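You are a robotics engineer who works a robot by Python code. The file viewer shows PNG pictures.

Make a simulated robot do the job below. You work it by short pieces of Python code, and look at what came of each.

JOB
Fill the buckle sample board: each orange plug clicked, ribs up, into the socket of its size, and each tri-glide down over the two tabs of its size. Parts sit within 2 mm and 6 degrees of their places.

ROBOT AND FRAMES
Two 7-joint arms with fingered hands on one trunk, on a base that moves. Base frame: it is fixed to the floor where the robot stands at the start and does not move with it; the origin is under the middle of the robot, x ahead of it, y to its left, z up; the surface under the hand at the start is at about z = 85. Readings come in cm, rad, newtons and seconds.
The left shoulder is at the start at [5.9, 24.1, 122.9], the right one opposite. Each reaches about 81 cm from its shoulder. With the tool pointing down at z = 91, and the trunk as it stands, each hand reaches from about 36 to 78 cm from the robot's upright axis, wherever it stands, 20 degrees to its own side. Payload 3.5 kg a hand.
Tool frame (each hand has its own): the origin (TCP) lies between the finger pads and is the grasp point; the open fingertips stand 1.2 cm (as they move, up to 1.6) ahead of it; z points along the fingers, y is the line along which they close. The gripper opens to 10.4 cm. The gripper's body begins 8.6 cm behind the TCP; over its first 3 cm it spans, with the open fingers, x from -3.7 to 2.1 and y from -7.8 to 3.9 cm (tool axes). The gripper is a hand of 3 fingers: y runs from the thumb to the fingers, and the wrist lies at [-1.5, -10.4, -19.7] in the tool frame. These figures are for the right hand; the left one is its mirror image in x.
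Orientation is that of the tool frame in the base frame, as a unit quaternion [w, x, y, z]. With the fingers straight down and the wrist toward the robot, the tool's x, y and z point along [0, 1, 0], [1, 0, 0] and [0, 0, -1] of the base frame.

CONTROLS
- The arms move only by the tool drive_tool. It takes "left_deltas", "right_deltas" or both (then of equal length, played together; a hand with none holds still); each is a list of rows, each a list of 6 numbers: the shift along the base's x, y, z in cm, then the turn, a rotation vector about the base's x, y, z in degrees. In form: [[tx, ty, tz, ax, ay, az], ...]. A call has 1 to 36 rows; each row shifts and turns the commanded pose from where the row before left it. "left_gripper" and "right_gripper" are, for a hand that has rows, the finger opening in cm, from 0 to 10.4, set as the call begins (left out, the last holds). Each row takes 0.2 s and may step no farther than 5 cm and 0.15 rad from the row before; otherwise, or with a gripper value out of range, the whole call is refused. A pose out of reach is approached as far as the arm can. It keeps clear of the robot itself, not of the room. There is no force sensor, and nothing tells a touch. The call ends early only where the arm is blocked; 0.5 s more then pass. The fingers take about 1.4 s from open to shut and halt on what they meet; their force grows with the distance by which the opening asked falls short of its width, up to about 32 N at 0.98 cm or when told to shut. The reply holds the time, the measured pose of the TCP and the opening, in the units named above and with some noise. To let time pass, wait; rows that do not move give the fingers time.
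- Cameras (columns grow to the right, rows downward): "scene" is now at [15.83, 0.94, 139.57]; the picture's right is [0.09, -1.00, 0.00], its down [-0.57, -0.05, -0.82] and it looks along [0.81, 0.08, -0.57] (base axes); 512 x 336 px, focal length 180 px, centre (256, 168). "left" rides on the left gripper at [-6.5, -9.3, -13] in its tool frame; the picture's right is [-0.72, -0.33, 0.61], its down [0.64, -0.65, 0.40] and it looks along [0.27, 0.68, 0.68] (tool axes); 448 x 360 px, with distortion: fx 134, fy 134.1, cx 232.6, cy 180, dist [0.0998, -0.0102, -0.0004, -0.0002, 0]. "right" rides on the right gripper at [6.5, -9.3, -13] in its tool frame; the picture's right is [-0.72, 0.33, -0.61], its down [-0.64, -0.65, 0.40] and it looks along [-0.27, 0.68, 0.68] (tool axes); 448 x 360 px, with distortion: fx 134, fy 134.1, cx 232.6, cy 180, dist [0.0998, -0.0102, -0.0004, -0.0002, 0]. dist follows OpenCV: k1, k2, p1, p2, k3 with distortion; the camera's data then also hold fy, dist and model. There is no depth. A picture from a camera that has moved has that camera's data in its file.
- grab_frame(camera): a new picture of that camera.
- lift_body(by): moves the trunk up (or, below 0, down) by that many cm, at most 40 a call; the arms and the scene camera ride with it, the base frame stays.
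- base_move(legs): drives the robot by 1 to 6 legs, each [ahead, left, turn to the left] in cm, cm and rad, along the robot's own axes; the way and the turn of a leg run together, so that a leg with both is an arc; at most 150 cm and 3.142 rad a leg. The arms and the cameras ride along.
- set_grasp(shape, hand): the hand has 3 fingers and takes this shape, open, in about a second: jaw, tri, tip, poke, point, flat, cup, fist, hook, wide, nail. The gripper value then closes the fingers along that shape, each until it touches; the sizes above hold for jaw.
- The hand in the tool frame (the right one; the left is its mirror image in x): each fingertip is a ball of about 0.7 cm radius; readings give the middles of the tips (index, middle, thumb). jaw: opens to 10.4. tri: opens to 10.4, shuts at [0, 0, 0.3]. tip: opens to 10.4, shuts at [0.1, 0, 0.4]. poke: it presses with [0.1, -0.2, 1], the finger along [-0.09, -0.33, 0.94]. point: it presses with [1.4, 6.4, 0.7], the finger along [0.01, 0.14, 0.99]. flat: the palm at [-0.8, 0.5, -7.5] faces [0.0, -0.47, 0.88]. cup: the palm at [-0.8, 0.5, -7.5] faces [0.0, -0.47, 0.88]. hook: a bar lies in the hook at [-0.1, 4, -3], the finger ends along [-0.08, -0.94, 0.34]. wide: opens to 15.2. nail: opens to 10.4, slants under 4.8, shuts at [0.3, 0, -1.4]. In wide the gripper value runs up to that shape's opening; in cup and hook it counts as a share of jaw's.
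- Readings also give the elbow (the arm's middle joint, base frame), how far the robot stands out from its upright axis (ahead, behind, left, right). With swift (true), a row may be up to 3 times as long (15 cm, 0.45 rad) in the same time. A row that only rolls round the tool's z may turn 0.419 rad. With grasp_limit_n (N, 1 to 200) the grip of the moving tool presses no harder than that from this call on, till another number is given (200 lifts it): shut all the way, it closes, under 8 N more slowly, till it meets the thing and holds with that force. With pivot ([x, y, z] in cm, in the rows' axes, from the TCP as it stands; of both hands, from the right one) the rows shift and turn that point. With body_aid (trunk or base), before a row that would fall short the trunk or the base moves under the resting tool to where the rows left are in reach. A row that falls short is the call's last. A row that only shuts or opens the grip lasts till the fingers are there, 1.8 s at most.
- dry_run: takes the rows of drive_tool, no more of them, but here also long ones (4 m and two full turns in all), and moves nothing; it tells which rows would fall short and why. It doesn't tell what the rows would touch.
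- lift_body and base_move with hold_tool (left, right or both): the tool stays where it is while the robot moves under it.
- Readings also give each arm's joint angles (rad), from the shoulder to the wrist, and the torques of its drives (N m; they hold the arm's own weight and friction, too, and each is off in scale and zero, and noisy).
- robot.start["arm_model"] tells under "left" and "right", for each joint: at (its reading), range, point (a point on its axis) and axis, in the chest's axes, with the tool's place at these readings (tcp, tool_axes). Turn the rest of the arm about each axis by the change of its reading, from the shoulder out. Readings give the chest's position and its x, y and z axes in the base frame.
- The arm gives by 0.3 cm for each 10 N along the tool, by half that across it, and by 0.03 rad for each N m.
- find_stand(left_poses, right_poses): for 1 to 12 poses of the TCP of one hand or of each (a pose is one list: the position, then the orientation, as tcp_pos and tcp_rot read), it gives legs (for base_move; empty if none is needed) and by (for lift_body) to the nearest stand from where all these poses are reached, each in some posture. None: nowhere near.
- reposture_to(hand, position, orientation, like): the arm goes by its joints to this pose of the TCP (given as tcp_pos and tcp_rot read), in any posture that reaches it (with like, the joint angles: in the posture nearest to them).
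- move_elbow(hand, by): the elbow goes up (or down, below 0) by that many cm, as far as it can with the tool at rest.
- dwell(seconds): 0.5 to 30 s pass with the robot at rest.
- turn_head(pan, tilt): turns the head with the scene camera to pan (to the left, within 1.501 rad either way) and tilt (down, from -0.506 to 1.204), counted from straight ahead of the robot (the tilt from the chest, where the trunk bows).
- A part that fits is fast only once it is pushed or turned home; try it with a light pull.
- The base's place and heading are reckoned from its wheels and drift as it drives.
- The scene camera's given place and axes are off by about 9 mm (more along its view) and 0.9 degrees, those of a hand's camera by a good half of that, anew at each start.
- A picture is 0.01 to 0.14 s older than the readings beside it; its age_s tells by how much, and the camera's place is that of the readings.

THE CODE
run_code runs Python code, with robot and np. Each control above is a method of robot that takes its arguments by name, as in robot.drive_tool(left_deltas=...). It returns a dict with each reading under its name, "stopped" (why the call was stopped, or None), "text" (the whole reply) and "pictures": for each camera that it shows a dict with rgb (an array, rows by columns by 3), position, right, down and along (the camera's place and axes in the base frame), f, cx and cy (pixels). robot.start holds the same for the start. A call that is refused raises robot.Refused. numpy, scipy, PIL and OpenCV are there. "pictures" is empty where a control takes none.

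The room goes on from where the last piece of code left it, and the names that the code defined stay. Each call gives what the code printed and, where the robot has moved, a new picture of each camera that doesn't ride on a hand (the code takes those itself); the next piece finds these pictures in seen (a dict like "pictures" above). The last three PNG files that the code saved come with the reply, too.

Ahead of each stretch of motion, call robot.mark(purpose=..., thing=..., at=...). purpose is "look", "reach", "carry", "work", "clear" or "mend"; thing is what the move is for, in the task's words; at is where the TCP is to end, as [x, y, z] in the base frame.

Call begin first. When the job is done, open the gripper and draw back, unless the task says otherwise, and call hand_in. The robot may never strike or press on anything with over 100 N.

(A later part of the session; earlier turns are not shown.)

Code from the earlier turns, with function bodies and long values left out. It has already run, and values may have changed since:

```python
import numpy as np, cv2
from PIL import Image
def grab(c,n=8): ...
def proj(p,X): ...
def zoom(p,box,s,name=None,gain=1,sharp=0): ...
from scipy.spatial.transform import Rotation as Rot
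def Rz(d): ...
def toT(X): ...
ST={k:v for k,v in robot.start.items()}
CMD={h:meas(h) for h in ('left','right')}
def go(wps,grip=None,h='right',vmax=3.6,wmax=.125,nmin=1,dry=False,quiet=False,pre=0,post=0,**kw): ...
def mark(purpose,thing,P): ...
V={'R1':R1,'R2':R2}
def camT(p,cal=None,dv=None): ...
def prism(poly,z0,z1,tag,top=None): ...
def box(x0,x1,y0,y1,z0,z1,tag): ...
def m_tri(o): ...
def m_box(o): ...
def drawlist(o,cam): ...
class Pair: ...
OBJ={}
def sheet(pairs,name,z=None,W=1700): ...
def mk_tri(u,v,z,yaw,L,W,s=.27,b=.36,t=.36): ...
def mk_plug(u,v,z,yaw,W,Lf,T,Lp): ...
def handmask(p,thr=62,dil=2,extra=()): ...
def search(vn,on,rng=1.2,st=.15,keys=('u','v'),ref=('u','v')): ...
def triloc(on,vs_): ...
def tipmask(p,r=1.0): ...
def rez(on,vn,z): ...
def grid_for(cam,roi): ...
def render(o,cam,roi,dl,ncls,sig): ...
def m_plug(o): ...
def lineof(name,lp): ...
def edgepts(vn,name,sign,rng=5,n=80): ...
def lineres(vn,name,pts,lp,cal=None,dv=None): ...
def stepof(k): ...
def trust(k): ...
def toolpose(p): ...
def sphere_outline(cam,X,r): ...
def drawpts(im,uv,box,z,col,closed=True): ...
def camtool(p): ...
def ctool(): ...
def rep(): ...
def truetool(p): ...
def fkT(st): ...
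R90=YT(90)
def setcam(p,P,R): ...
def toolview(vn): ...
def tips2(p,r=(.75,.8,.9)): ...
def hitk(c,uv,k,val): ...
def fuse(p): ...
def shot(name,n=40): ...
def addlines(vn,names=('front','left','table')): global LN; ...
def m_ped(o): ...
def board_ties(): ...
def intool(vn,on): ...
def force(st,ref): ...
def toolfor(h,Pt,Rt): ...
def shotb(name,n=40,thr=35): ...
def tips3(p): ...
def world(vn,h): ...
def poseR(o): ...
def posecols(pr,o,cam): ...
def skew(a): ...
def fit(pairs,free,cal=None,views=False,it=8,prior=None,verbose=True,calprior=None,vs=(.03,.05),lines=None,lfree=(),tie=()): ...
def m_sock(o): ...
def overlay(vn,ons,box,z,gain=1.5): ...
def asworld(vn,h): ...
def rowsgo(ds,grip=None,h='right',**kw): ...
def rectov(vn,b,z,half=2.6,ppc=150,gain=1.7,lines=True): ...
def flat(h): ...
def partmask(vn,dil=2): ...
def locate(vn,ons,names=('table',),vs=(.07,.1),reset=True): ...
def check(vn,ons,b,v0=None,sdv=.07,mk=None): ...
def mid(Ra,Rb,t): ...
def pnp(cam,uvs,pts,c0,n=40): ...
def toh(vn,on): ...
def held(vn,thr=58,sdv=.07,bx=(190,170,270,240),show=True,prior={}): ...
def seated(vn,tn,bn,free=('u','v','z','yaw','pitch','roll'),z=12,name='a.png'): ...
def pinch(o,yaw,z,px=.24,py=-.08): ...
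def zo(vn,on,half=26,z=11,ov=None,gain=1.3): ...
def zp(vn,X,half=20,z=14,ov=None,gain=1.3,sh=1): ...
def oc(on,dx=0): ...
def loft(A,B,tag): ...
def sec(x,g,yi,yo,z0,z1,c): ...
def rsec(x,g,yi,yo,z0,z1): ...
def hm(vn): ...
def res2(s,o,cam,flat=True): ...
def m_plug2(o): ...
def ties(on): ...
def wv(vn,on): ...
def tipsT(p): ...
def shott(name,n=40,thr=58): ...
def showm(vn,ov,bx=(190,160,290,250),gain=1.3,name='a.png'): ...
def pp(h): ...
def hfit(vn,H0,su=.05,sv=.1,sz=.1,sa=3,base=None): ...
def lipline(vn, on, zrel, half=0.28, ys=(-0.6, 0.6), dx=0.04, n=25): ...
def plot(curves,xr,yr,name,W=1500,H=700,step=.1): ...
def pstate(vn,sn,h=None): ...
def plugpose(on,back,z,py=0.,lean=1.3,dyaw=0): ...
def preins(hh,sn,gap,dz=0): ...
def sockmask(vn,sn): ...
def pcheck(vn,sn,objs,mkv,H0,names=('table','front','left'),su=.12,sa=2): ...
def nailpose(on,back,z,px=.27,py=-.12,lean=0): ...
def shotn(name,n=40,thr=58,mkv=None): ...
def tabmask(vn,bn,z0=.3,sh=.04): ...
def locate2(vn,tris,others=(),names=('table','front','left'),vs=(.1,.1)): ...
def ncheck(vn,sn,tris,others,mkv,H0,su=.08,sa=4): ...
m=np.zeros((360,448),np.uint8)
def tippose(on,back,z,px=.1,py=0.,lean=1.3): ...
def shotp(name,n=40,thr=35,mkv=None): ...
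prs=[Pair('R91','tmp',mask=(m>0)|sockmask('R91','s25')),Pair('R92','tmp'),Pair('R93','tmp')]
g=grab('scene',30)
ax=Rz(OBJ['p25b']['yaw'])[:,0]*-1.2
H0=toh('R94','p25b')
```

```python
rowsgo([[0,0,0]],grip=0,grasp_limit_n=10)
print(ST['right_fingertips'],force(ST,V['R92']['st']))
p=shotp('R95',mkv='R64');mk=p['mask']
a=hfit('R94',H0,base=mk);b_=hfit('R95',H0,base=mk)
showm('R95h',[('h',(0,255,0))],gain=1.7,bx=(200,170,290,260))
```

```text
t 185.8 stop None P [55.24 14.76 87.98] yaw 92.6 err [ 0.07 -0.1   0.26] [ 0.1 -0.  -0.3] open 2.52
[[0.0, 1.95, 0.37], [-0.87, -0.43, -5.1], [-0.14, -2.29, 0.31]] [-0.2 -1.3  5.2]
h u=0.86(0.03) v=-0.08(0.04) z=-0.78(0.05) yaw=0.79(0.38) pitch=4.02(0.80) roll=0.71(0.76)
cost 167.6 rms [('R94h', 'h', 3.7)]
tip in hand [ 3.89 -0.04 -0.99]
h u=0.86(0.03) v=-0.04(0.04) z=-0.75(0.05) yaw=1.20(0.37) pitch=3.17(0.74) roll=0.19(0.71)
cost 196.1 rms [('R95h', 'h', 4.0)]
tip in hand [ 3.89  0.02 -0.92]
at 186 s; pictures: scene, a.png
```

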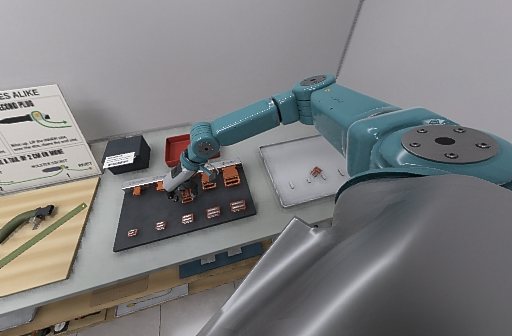

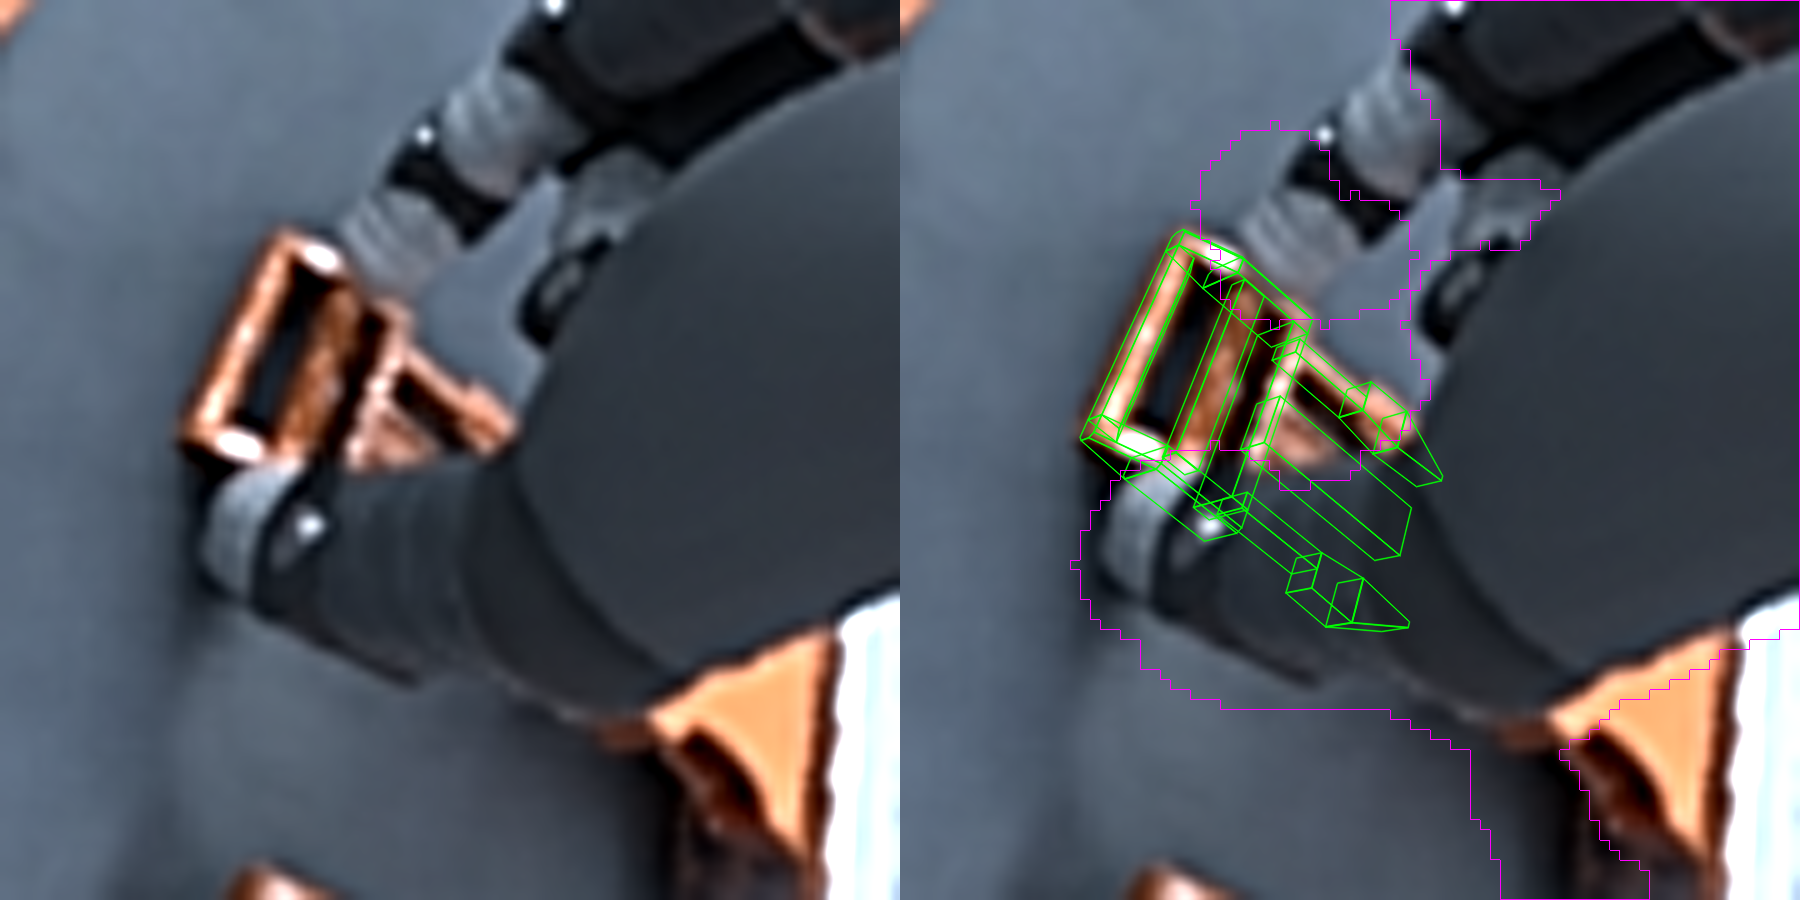

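```python
H0=dict(b_,z=-.8,pitch=2.4,roll=0,yaw=.6)
Pt,Rt=preins(H0,'s25',.5,dz=.03)
mark('carry','25 mm plug',Pt+[3.5,0,0])
P0,R0=CMD['right']
go([(P0+[-.3,0,.6],mid(R0,Rt,.3)),(Pt,Rt)],vmax=.6,wmax=.03,post=1)
print(ST['right_fingertips'])
def tcheck(vn,sn,tris,others,mkv,H0,su=.08,sa=4):
    p=shotp(vn,mkv=mkv)
    locate2(vn,tris,others)
    hfit(vn,H0,su=su,sa=sa,base=sockmask(vn,sn));r=pstate(vn,sn)
    showm(vn,[(asworld(vn,OBJ['h']),(0,255,0)),(sn,(0,255,255))],gain=1.7,bx=(200,170,290,260));return r
tcheck('R96','s25',['32','25','20'],['p32s'],'R95',H0);
```

```text
[54.94 14.74 89.11] [-0.9 -2.4  0. ]
t 187.2 stop None P [54.8  14.5  88.93] yaw 89.1 err [-0.14 -0.24 -0.18] [ 0.1  0.2 -0. ] open 2.68
[[0.0, 1.95, 0.37], [-0.92, -0.26, -5.82], [-0.04, -2.24, 0.32]]
lines [0.07, 0.05, 0.08]
R96 [ 0.02 -0.05 -0.04 -0.14 -0.08  0.02]; cost 155.7 rms [('R96', 't32s', 4.2), ('R96', 't25s', 3.6), ('R96', 't20s', 3.3), ('R96', 'b32', 4.9), ('R96', 'b25', 5.9), ('R96', 'b20', 3.0), ('R96', 'p32s', 4.0)]
tool [54.81 14.56 89.05] minus cmd [-0.14 -0.18 -0.06]
h u=0.81(0.03) v=-0.04(0.04) z=-0.67(0.06) yaw=1.24(0.39) pitch=3.84(0.81) roll=0.55(0.74)
cost 222.9 rms [('R96h', 'h', 4.3)]
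tip in hand [ 3.84  0.02 -0.88]
shoulder [-3.72 -0.18  0.09] tip [-0.69 -0.15  0.01] ypr [0.6 1.6 0.5]
at 187 s; pictures: scene, a.png
```

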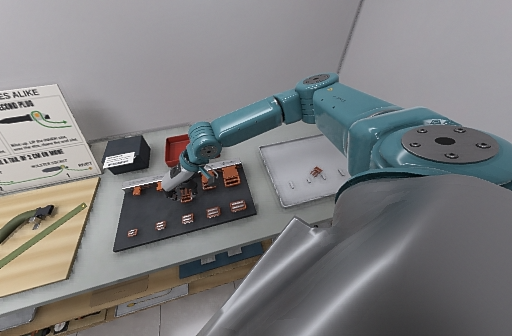

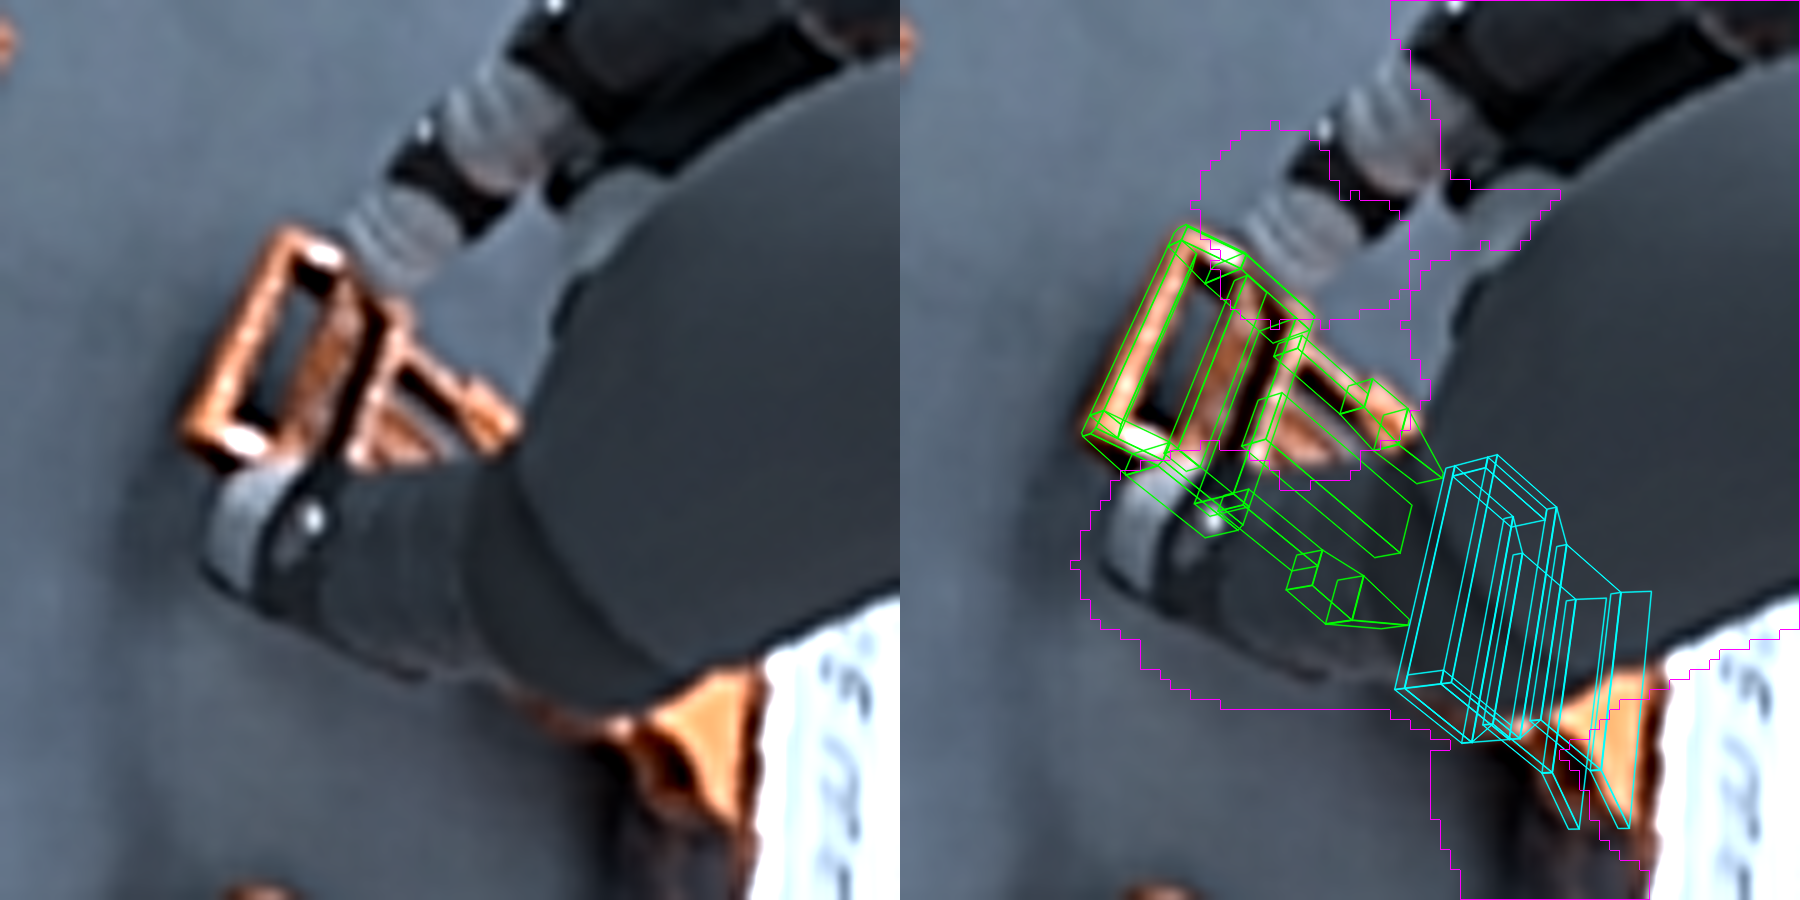

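```python
mark('work','25 mm plug',(58.55,14.8,89.05))
H1=dict(OBJ['h'])
rowsgo([[.25,.08,0],[.27,.04,0]])
tcheck('R97','s25',['32','25','20'],['p32s'],'R95',H0);
```

```text
t 187.9 stop None P [55.47 14.75 88.95] yaw 89.1 err [ 0.   -0.11 -0.16] [ 0.1  0.2 -0. ] open 2.68
lines [0.07, 0.04, 0.08]
R97 [ 0.02 -0.05 -0.09 -0.1  -0.07  0.03]; cost 175.6 rms [('R97', 't32s', 4.4), ('R97', 't25s', 3.6), ('R97', 't20s', 2.9), ('R97', 'b32', 5.6), ('R97', 'b25', 5.8), ('R97', 'b20', 2.9), ('R97', 'p32s', 4.0)]
tool [55.36 14.66 89.02] minus cmd [-0.1  -0.21 -0.09]
h u=0.82(0.03) v=-0.04(0.04) z=-0.68(0.06) yaw=1.21(0.40) pitch=3.73(0.83) roll=0.80(0.76)
cost 221.2 rms [('R97h', 'h', 4.3)]
tip in hand [ 3.85  0.03 -0.88]
shoulder [-3.16 -0.08  0.06] tip [-0.12 -0.05 -0.03] ypr [0.6 1.6 0.7]
at 188 s; pictures: scene, a.png
```

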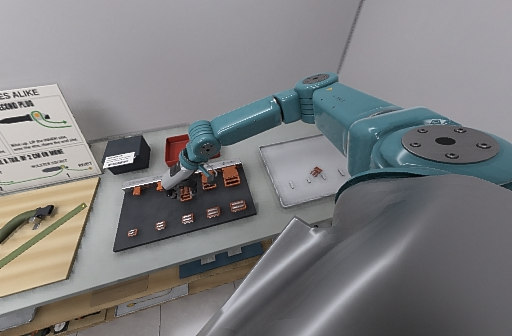

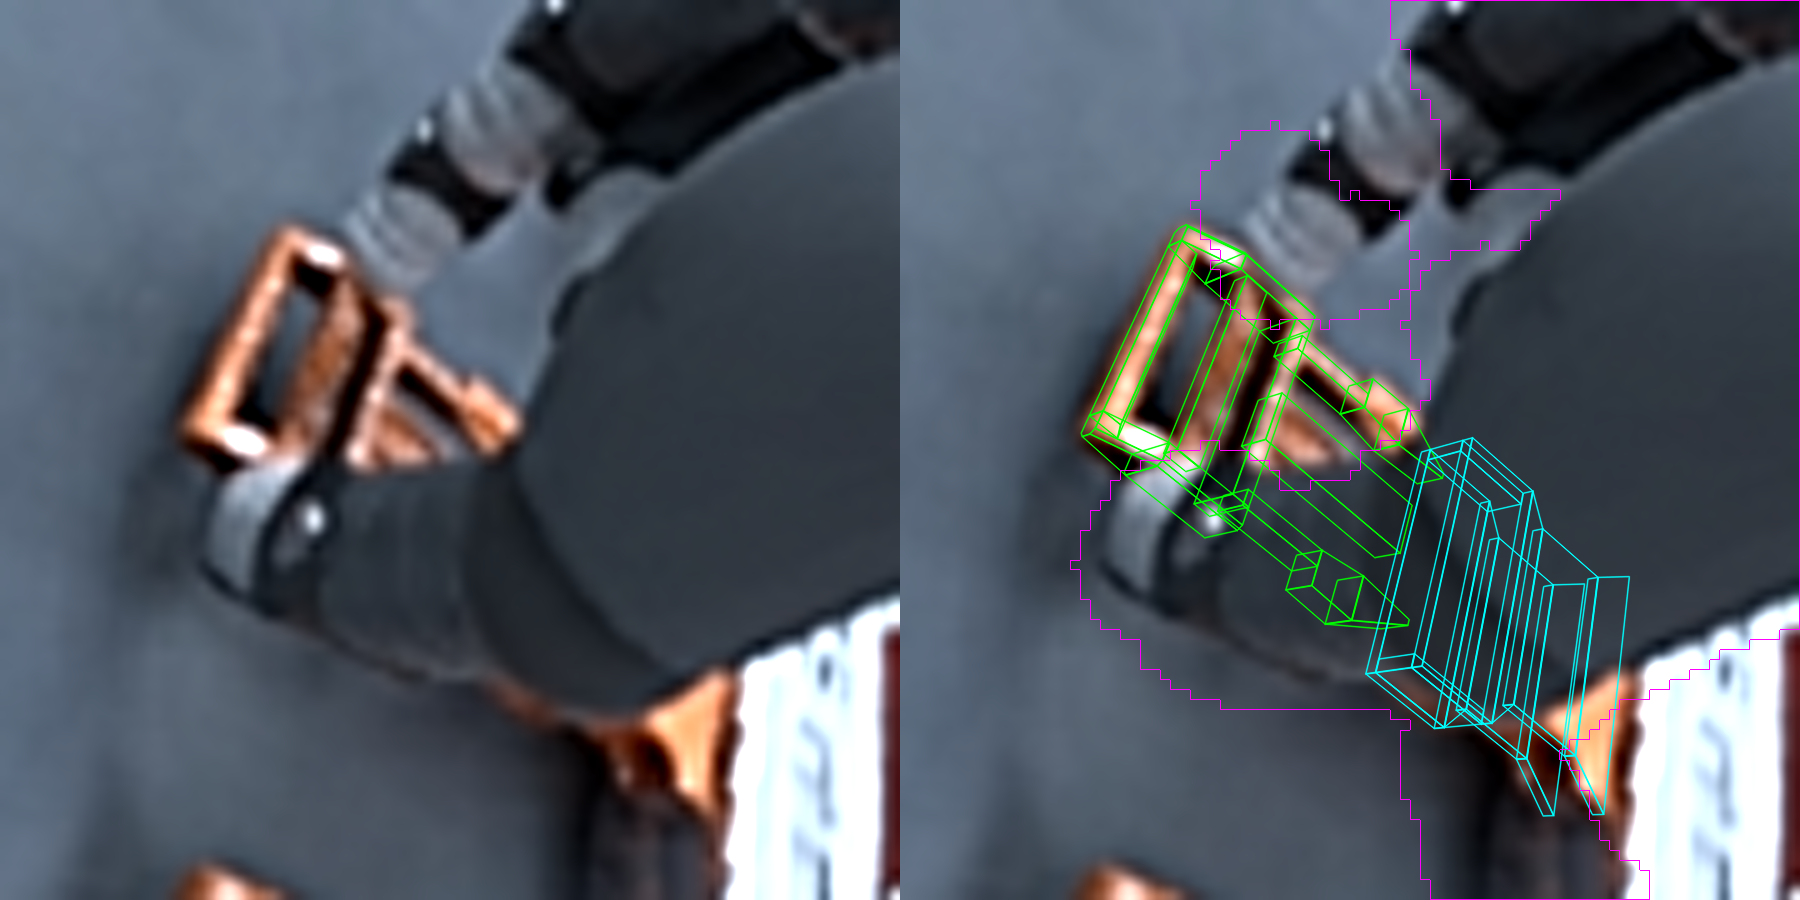

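```python
import inspect
print(OBJ['h']); 
mark('work','25 mm plug',CMD['right'][0]+np.array([3.2,0,0]))
rowsgo([[.22,0.02,.03],[.23,0.01,.01]])
print(force(ST,V['R97']['st']))
r=tcheck('R98','s25',['32','25','20'],['p32s'],'R95',H0)
```

```text
{'m': 'plug2', 'u': 0.8195291747863365, 'v': -0.03791187625846459, 'z': -0.6830430208404769, 'yaw': 1.2148179996615687, 'pitch': 3.7337779008486103, 'roll': 0.7965403225433494, 'W': 3.3098807834200117, 'Lf': 2.149155448407964, 'T': 0.7377518942334016, 's': 0.3060490222043316, 'fw': 0.2785332628966247, 'xm': 1.0348701640512057, 'bm': 0.37983406130645053, 'be': 0.2880142548353338, 'Lp': 3.0341560717114464, 'xs': 1.3620150944916896, 'ys': 1.1907188007481428, 'ws': 0.2199642690534298, 'tp': 0.4731765263471516, 'yo': 1.55896751791869, 'yt': 1.0905730304977335, 'wc': 0.7153131622500392, 'Lc': 2.6210956726576935, 'tc': 0.4653698371892139, 'zm': 0.3533691204040528, 'Tr': 0.36223368804805056, 'zr': -0.0969348877481275, 'be2': 0.470717256513889, 'xk': 1.364100907223084, 'yi': 0.985351426757172, 'ym': 1.584847751978725, 'zt': -0.00364654149378303, 'zb': -0.2849039637027795, 'tt': 0.4759154709902374, 'lam': 4, 'lw': 0.3, 'zp': 0, 'hp': 0, 'hb': 0}
t 188.6 stop None P [55.7  14.7  89.16] yaw 89.2 err [-0.21 -0.2   0.01] [0.1 0.3 0.1] open 2.69
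[-4.2 -1.5  2. ]
lines [0.07, 0.05, 0.09]
R98 [-0.02 -0.08  0.02 -0.09 -0.1   0.01]; cost 180.0 rms [('R98', 't32s', 4.3), ('R98', 't25s', 3.4), ('R98', 't20s', 3.6), ('R98', 'b32', 5.8), ('R98', 'b25', 6.0), ('R98', 'b20', 3.0), ('R98', 'p32s', 4.1)]
tool [55.58 14.74 89.15] minus cmd [-0.33 -0.15 -0.  ]
h u=0.71(0.03) v=-0.05(0.04) z=-0.72(0.06) yaw=0.47(0.36) pitch=4.76(0.67) roll=0.12(0.66)
cost 223.8 rms [('R98h', 'h', 4.3)]
tip in hand [ 3.73 -0.03 -0.97]
shoulder [-3.05 -0.01  0.14] tip [-0.02 -0.01  0.  ] ypr [-0.1  2.6  0.1]
at 189 s; pictures: scene, a.png
```

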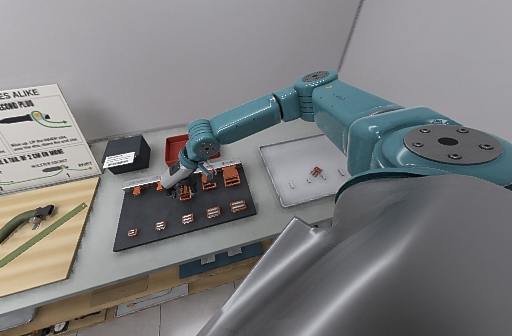

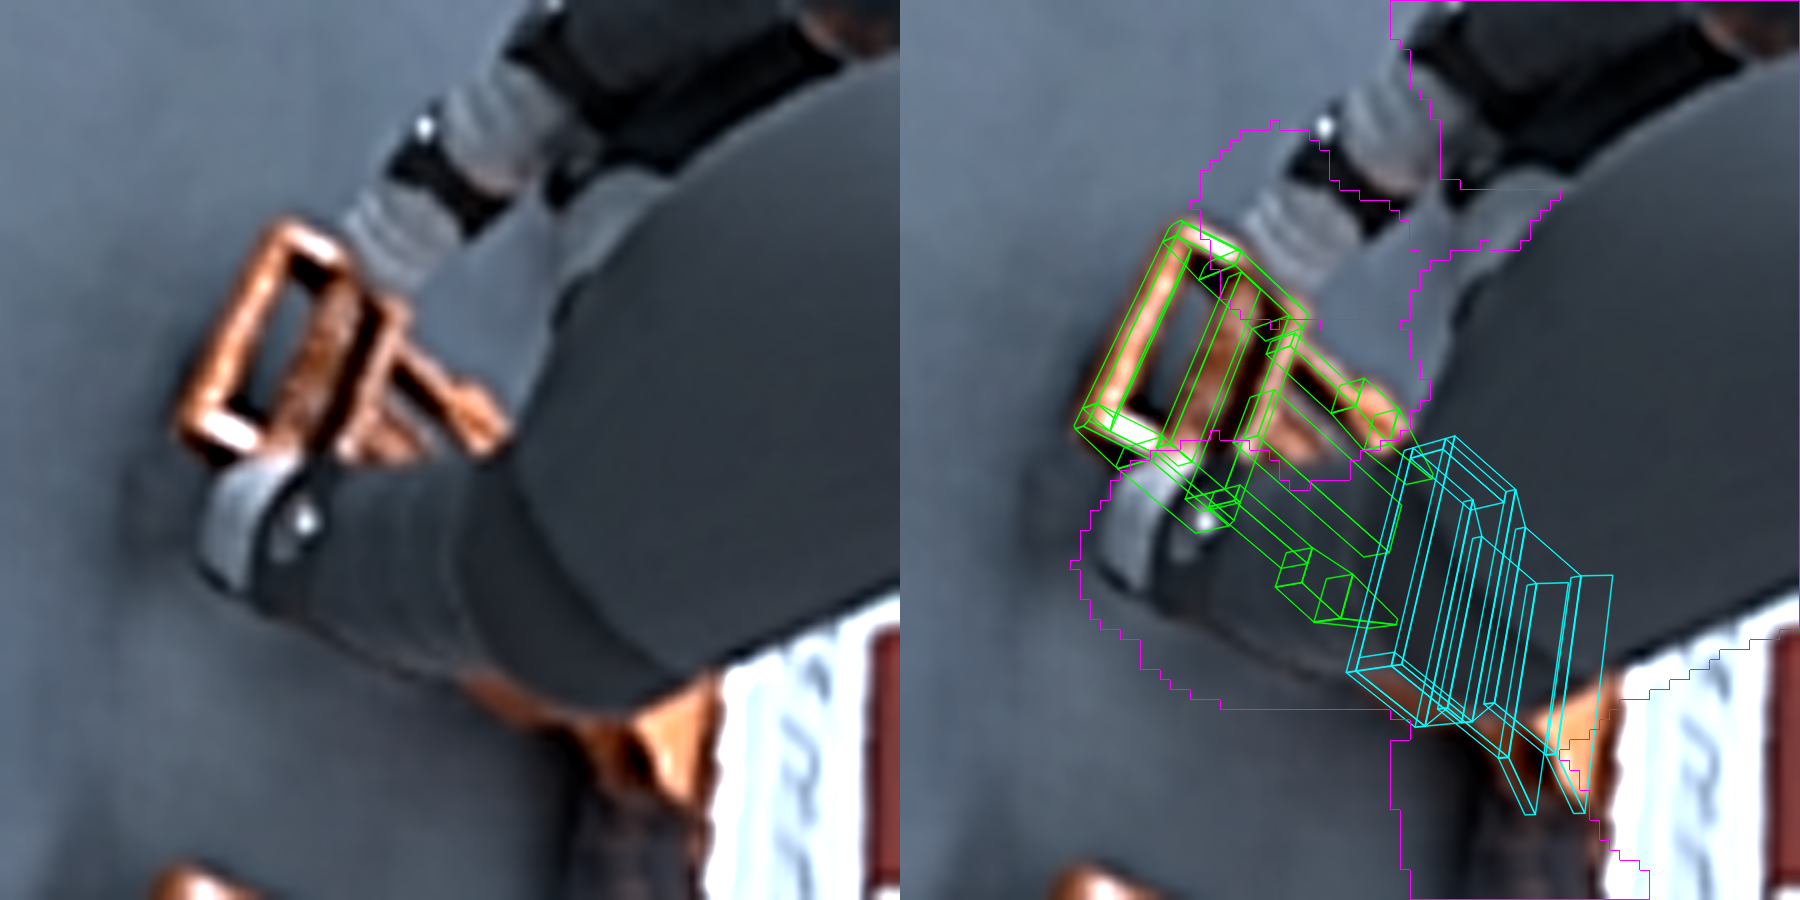

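```python
from PIL import Image
def crop(vn,bx,s=12,gain=1.6):
    im=V[vn]['rgb'] if 'rgb' in V[vn] else None
    a=np.clip(np.asarray(im,float)[bx[1]:bx[3],bx[0]:bx[2]]*gain,0,255).astype(np.uint8)
    return cv2.resize(a,None,fx=s,fy=s,interpolation=cv2.INTER_CUBIC)
print(V['R98'].keys())
bx=(212,186,262,226)
ims=[crop(n,bx) for n in ['R95','R96','R97','R98']]
d=np.clip(128+3*(np.asarray(V['R98']['rgb'],float)-np.asarray(V['R97']['rgb'],float))[bx[1]:bx[3],bx[0]:bx[2]],0,255).astype(np.uint8)
d2=np.clip(128+3*(np.asarray(V['R97']['rgb'],float)-np.asarray(V['R96']['rgb'],float))[bx[1]:bx[3],bx[0]:bx[2]],0,255).astype(np.uint8)
ims+= [cv2.resize(x,None,fx=12,fy=12,interpolation=cv2.INTER_CUBIC) for x in (d2,d)]
Image.fromarray(np.vstack([np.hstack(ims[:3]),np.hstack(ims[3:])])).save('a.png')
```

```text
dict_keys(['position', 'right', 'down', 'along', 'f', 'cx', 'cy', 'fy', 'dist', 'model', 'age_s', 'rgb', 'img', 'cam', 'r', 'st', 'cmd', 'raw', 'dv', 'mask'])
at 189 s; pictures: a.png
```

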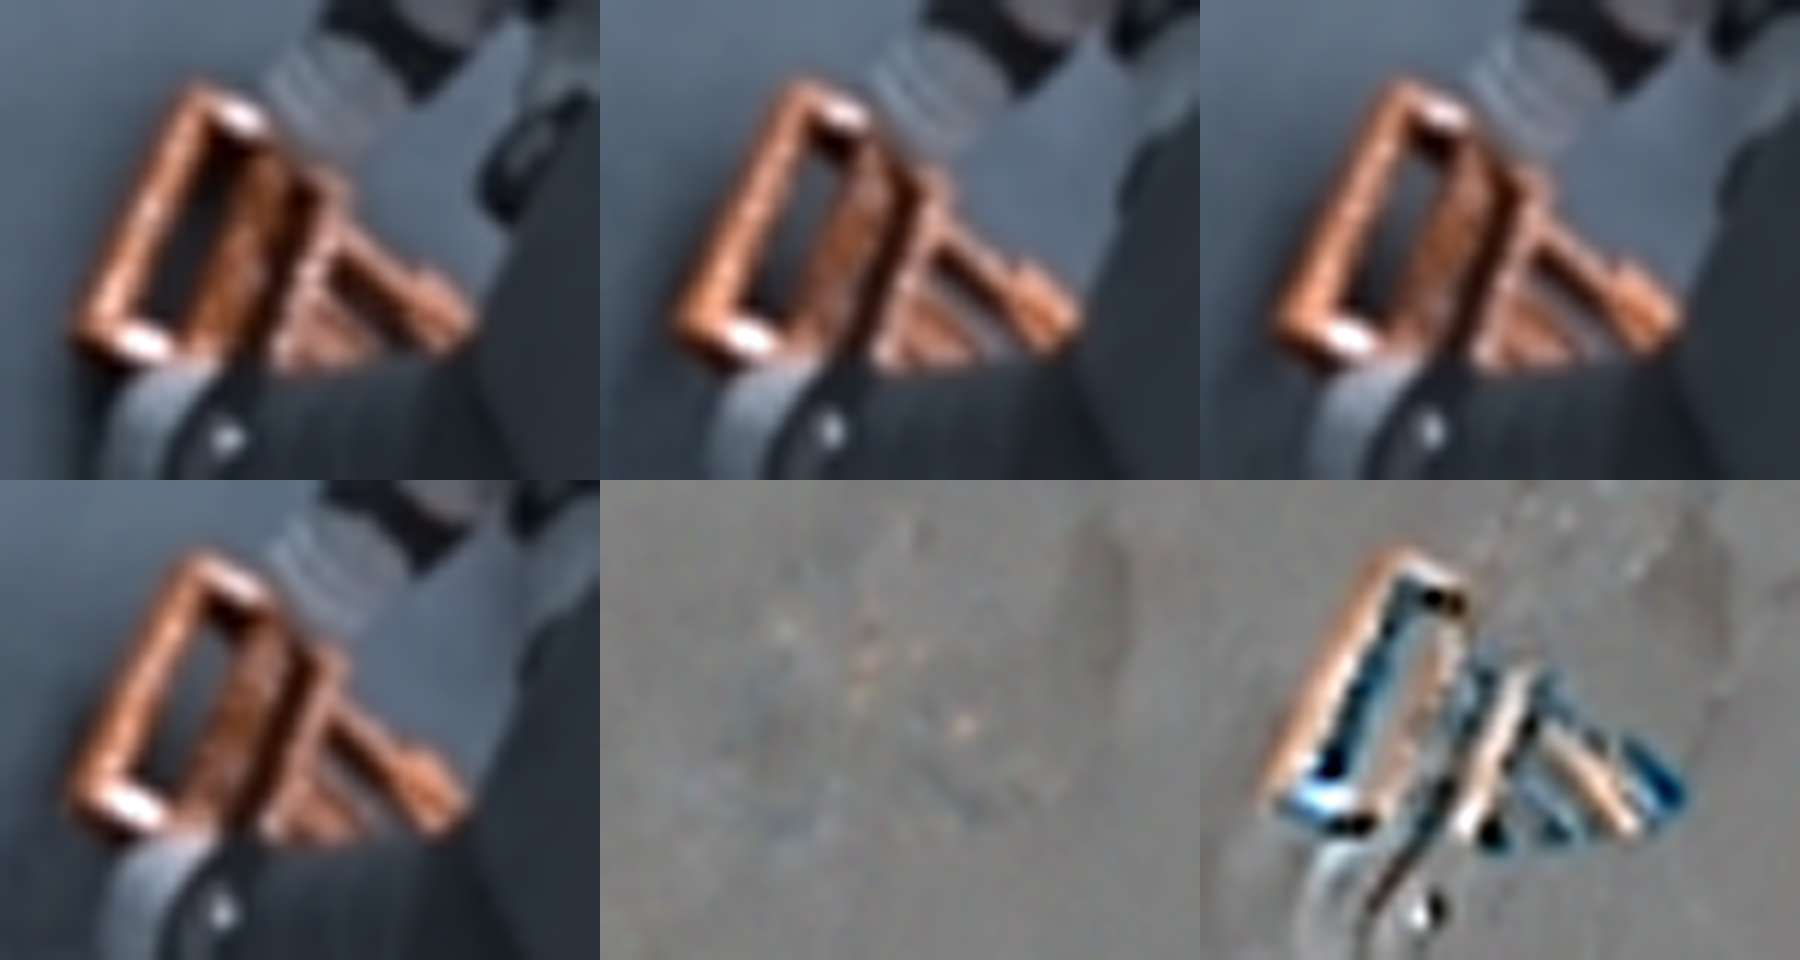

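```python
print([k for k in V.keys()][-40:])
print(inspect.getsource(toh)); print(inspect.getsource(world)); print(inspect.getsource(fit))
for vn in ['R93','R94','R95','R96','R97','R98']:
    if vn in V:
        P,R=truetool(V[vn]);st=V[vn]['st']
        print(vn,np.round(P,2),np.round(Rot.from_matrix(R@R90.T).as_euler('ZYX',degrees=True),2),'dv',np.round(V[vn]['dv'],2),'cmd',np.round(V[vn]['cmd'][0],2))
        try:
            print('  H0:',end='');pstate(vn,'s25',H0)
        except Exception as e: print(e)
        print('  tips',np.round(np.array([t[:3] for t in tipsT(V[vn])]),2).tolist())
print(ST.keys())
```

```text
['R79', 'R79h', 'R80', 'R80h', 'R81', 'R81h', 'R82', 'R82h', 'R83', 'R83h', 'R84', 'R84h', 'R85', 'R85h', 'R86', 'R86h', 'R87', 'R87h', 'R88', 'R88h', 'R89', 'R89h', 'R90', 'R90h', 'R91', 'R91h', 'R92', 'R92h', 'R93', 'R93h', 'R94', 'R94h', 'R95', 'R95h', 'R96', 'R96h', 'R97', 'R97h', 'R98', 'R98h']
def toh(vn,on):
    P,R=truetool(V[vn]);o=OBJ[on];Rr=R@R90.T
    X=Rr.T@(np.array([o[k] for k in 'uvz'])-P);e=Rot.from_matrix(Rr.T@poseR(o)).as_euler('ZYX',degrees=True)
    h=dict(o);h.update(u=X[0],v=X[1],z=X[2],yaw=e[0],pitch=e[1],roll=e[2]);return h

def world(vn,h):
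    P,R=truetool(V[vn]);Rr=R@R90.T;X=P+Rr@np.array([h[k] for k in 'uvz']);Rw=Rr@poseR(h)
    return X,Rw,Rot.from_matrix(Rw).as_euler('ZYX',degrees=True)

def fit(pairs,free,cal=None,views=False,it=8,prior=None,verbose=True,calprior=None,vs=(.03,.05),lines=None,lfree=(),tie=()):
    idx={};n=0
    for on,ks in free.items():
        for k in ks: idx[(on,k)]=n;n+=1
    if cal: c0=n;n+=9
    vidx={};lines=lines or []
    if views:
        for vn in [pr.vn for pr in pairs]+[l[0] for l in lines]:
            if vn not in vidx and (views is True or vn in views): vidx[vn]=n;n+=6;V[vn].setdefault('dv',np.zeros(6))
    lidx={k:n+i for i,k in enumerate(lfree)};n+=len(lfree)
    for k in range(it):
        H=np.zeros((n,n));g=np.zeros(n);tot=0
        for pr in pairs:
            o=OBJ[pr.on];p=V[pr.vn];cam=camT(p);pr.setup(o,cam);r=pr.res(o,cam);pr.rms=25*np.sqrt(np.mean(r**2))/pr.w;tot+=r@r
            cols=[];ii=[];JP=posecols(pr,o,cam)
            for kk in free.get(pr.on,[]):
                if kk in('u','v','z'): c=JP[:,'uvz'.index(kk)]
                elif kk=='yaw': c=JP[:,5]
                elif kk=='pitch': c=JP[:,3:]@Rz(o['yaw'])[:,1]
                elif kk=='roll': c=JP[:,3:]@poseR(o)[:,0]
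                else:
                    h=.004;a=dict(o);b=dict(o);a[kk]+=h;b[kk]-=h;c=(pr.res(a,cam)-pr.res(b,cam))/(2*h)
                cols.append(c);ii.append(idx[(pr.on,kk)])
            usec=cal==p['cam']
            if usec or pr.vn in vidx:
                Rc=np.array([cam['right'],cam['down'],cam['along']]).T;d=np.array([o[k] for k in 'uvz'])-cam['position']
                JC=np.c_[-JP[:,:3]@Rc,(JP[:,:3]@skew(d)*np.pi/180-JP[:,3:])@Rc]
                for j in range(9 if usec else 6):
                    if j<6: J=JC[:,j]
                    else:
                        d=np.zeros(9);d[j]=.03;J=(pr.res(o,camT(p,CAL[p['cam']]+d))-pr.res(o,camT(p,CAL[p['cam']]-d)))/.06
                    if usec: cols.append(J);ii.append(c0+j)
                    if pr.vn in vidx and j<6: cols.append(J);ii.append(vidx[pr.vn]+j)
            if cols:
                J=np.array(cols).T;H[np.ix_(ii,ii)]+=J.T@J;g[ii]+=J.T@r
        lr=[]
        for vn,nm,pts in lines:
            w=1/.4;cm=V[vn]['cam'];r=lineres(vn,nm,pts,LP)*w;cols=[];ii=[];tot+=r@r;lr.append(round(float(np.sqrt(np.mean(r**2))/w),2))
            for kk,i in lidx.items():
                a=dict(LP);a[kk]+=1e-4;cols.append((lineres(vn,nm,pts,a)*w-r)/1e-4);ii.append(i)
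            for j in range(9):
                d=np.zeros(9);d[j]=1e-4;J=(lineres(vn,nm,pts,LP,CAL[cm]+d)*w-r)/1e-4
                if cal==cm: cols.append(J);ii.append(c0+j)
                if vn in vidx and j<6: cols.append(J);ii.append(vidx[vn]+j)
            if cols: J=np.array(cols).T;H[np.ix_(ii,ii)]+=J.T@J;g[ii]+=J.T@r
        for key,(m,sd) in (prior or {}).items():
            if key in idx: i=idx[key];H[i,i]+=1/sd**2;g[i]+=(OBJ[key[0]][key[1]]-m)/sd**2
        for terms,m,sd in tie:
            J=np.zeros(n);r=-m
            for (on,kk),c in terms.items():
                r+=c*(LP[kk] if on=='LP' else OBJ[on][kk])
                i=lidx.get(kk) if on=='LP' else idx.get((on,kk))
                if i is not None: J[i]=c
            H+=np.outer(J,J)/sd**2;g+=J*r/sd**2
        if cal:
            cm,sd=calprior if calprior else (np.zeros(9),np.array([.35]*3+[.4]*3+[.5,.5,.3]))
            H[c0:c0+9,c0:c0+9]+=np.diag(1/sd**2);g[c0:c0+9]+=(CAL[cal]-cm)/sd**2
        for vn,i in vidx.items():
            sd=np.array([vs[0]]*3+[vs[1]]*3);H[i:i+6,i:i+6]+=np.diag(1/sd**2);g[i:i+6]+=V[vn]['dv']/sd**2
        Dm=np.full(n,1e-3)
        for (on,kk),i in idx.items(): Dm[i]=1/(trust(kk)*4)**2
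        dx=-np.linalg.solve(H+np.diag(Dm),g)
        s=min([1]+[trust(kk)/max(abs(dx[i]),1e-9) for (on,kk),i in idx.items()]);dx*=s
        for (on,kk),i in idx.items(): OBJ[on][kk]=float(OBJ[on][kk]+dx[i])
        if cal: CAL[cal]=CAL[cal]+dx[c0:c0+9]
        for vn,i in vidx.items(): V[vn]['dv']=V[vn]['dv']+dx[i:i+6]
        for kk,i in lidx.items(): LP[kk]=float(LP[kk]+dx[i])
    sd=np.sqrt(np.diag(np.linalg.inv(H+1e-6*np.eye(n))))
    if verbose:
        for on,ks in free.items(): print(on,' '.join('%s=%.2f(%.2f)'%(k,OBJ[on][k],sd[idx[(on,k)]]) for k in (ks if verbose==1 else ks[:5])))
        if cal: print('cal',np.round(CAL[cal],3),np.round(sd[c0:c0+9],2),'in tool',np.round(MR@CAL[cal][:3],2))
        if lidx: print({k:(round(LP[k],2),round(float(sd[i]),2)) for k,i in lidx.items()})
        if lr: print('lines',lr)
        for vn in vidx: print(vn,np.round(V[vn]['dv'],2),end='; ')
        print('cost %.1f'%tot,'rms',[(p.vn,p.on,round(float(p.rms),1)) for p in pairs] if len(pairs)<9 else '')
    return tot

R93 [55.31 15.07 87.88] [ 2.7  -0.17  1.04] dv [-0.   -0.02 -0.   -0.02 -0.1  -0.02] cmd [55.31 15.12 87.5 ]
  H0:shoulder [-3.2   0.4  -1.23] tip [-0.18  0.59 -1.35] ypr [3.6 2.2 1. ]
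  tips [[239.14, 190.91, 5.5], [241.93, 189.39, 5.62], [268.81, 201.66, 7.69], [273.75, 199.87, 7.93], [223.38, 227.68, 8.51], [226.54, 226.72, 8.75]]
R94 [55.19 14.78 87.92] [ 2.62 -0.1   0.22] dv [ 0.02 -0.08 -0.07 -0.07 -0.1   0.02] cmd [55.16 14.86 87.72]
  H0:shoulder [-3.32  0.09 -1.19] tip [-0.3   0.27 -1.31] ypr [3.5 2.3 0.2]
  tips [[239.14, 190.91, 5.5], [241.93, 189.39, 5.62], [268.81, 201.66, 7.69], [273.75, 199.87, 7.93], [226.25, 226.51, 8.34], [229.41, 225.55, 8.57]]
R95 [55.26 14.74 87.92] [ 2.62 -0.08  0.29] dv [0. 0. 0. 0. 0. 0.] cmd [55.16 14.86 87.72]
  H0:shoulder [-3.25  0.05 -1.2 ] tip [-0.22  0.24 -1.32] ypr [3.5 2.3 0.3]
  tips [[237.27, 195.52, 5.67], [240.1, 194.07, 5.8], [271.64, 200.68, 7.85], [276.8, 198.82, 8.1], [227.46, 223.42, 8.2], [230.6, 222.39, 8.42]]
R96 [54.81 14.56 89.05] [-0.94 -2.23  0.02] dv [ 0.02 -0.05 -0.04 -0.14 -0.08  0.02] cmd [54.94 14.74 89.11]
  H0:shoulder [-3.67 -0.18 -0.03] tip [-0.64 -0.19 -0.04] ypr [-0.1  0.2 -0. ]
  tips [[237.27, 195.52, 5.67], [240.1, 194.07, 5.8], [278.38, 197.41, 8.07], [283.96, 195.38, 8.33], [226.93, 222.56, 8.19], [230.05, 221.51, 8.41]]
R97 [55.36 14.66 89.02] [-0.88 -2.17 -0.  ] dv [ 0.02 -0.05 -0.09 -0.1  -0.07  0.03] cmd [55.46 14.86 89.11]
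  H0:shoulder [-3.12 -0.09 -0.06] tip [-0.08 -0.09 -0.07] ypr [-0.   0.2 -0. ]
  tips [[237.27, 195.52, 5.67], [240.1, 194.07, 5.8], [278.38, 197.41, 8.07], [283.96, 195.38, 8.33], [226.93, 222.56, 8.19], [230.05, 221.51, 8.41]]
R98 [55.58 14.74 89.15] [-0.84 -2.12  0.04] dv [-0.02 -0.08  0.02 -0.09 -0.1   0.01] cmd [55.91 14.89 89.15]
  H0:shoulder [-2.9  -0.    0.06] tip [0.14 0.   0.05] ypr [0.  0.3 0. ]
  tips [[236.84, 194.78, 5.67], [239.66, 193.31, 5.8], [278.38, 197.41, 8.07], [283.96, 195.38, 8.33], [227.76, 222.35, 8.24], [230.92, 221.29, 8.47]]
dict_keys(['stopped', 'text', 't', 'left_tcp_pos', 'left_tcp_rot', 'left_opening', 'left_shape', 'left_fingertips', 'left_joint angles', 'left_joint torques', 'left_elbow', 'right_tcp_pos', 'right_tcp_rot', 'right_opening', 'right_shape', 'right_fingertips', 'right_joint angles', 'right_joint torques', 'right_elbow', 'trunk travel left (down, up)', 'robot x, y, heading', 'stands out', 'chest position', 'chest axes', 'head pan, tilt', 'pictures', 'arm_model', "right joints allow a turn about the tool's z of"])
at 189 s; pictures: none, as the robot has not moved
```

```python
c=[]
for vn,p in V.items():
    if vn.endswith('h') or p.get('cam')!='right': continue
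    try: cam=camT(p)
    except Exception as e: continue
    for sn in ['s25','s20','s15']:
        s=OBJ[sn];X=np.array([s['u'],s['v'],s['z']]);d=X-cam['position']
        if d@cam['along']<1: continue
        a=proj(cam,X+[0,0,.5]);b=proj(cam,X-[0,0,.5]);m=proj(cam,X)
        if not(8<m[0]<440 and 8<m[1]<352): continue
        if 'mask' in p and p['mask'][int(m[1]),int(m[0])]: continue
        e=proj(cam,X+[0,.5,0])-proj(cam,X-[0,.5,0]);e/=np.linalg.norm(e)
        c.append((abs(np.cross(e,a-b)),vn,sn,np.round(m),np.round(d,1)))
c.sort(key=lambda x:-x[0])
for x in c[:16]: print(x)
ims=[]
for x in c[:8]:
    s=OBJ[x[2]];im=np.ascontiguousarray(zp(x[1],[s['u']+.6,s['v'],s['z']],half=18,z=12,gain=1.5,sh=.8));cv2.putText(im,x[1]+x[2],(3,14),0,.5,(255,255,0),1);ims.append(cv2.resize(im,(432,432)))
Image.fromarray(np.vstack([np.hstack(ims[:4]),np.hstack(ims[4:])])).save('a.png')
```

```text
(np.float64(11.603952243518407), 'R41', 's25', array([314., 348.]), array([ 17.6,   1.6, -10.3]))
(np.float64(11.363468554702001), 'R40', 's25', array([312., 345.]), array([ 17.6,   1.7, -10.5]))
(np.float64(10.679672924878657), 'R39', 's25', array([307., 341.]), array([ 17.8,   1.8, -11. ]))
(np.float64(10.005750416132225), 'R38', 's25', array([300., 337.]), array([ 17.7,   2.1, -11.7]))
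(np.float64(7.902215186903408), 'R41', 's20', array([308., 255.]), array([ 18.1,   9.1, -10.3]))
(np.float64(7.78326657116064), 'R40', 's20', array([307., 255.]), array([ 18.1,   9.2, -10.5]))
(np.float64(7.408754371825246), 'R39', 's20', array([304., 254.]), array([ 18.2,   9.3, -11. ]))
(np.float64(7.033617889719167), 'R38', 's20', array([299., 254.]), array([ 18.2,   9.6, -11.7]))
(np.float64(6.9515203959727145), 'R47', 's15', array([188.,  70.]), array([ 21.3,   8.2, -10.8]))
(np.float64(6.949716722153797), 'R48', 's15', array([188.,  70.]), array([ 21.3,   8.2, -10.8]))
(np.float64(6.423900012847695), 'R46', 's15', array([186.,  78.]), array([ 21.4,   8.1, -11.9]))
(np.float64(6.0916977486405735), 'R47', 's20', array([228., 116.]), array([ 20.8,   0.7, -10.8]))
(np.float64(6.089642700597346), 'R48', 's20', array([228., 116.]), array([ 20.8,   0.7, -10.8]))
(np.float64(5.6525208461822345), 'R46', 's20', array([225., 121.]), array([ 20.8,   0.5, -11.8]))
(np.float64(5.494965595034737), 'R47', 's25', array([259., 151.]), array([ 20.3,  -6.8, -10.8]))
(np.float64(5.49279468113303), 'R48', 's25', array([259., 151.]), array([ 20.3,  -6.8, -10.8]))
at 189 s; pictures: a.png
```

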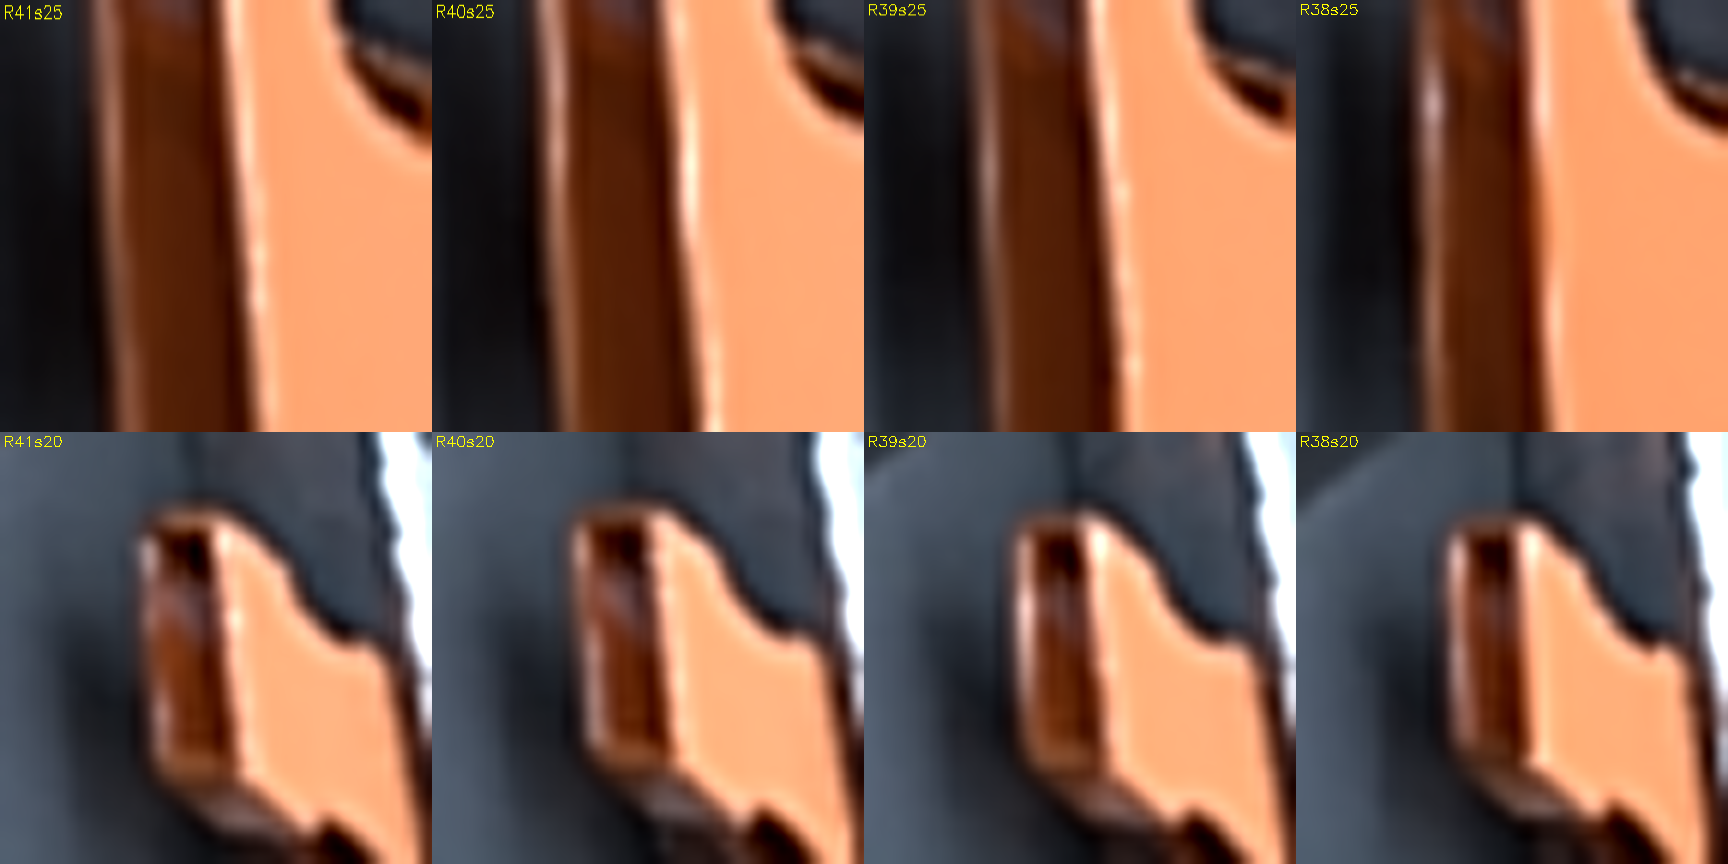

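```python
mark('mend','25 mm plug',CMD['right'][0]+np.array([-.6,0,.08]))
rowsgo([[-.35,0.0,.02],[-.3,-0.04,.07]])
print(force(ST,V['R97']['st']))
r=tcheck('R99','s25',['32','25','20'],['p32s'],'R95',H0)
print('rigid',end=' ');pstate('R99','s25',H0)
def cmpv(names,bx=(212,186,262,226),name='b.png'):
    ims=[np.clip(cv2.resize(V[n]['img'][bx[1]:bx[3],bx[0]:bx[2]],None,fx=12,fy=12,interpolation=cv2.INTER_CUBIC)*1.6,0,255).astype(np.uint8) for n in names]
    d=np.clip(128+3*cv2.resize((V[names[-1]]['img']-V[names[0]]['img'])[bx[1]:bx[3],bx[0]:bx[2]],None,fx=12,fy=12,interpolation=cv2.INTER_CUBIC),0,255).astype(np.uint8)
    Image.fromarray(np.hstack(ims+[d])).save(name)
cmpv(['R97','R99'])
```

```text
t 189.2 stop None P [55.15 14.63 89.12] yaw 89.1 err [-0.11 -0.23 -0.12] [ 0.1  0.1 -0. ] open 2.68
[ 0.2 -0.4  1.1]
lines [0.08, 0.05, 0.07]
R99 [ 0.09 -0.07 -0.01 -0.09 -0.07  0.01]; cost 158.8 rms [('R99', 't32s', 4.2), ('R99', 't25s', 3.3), ('R99', 't20s', 3.2), ('R99', 'b32', 4.9), ('R99', 'b25', 6.0), ('R99', 'b20', 3.2), ('R99', 'p32s', 4.0)]
tool [55.18 14.61 89.21] minus cmd [-0.08 -0.25 -0.03]
h u=0.80(0.03) v=-0.06(0.04) z=-0.65(0.06) yaw=1.04(0.41) pitch=3.11(0.81) roll=0.42(0.77)
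cost 214.5 rms [('R99h', 'h', 4.2)]
tip in hand [ 3.83 -0.   -0.81]
shoulder [-3.35 -0.15  0.28] tip [-0.32 -0.13  0.24] ypr [0.4 0.8 0.4]
rigid shoulder [-3.3  -0.14  0.13] tip [-0.26 -0.14  0.12] ypr [-0.   0.1 -0. ]
at 189 s; pictures: scene, a.png, b.png
```

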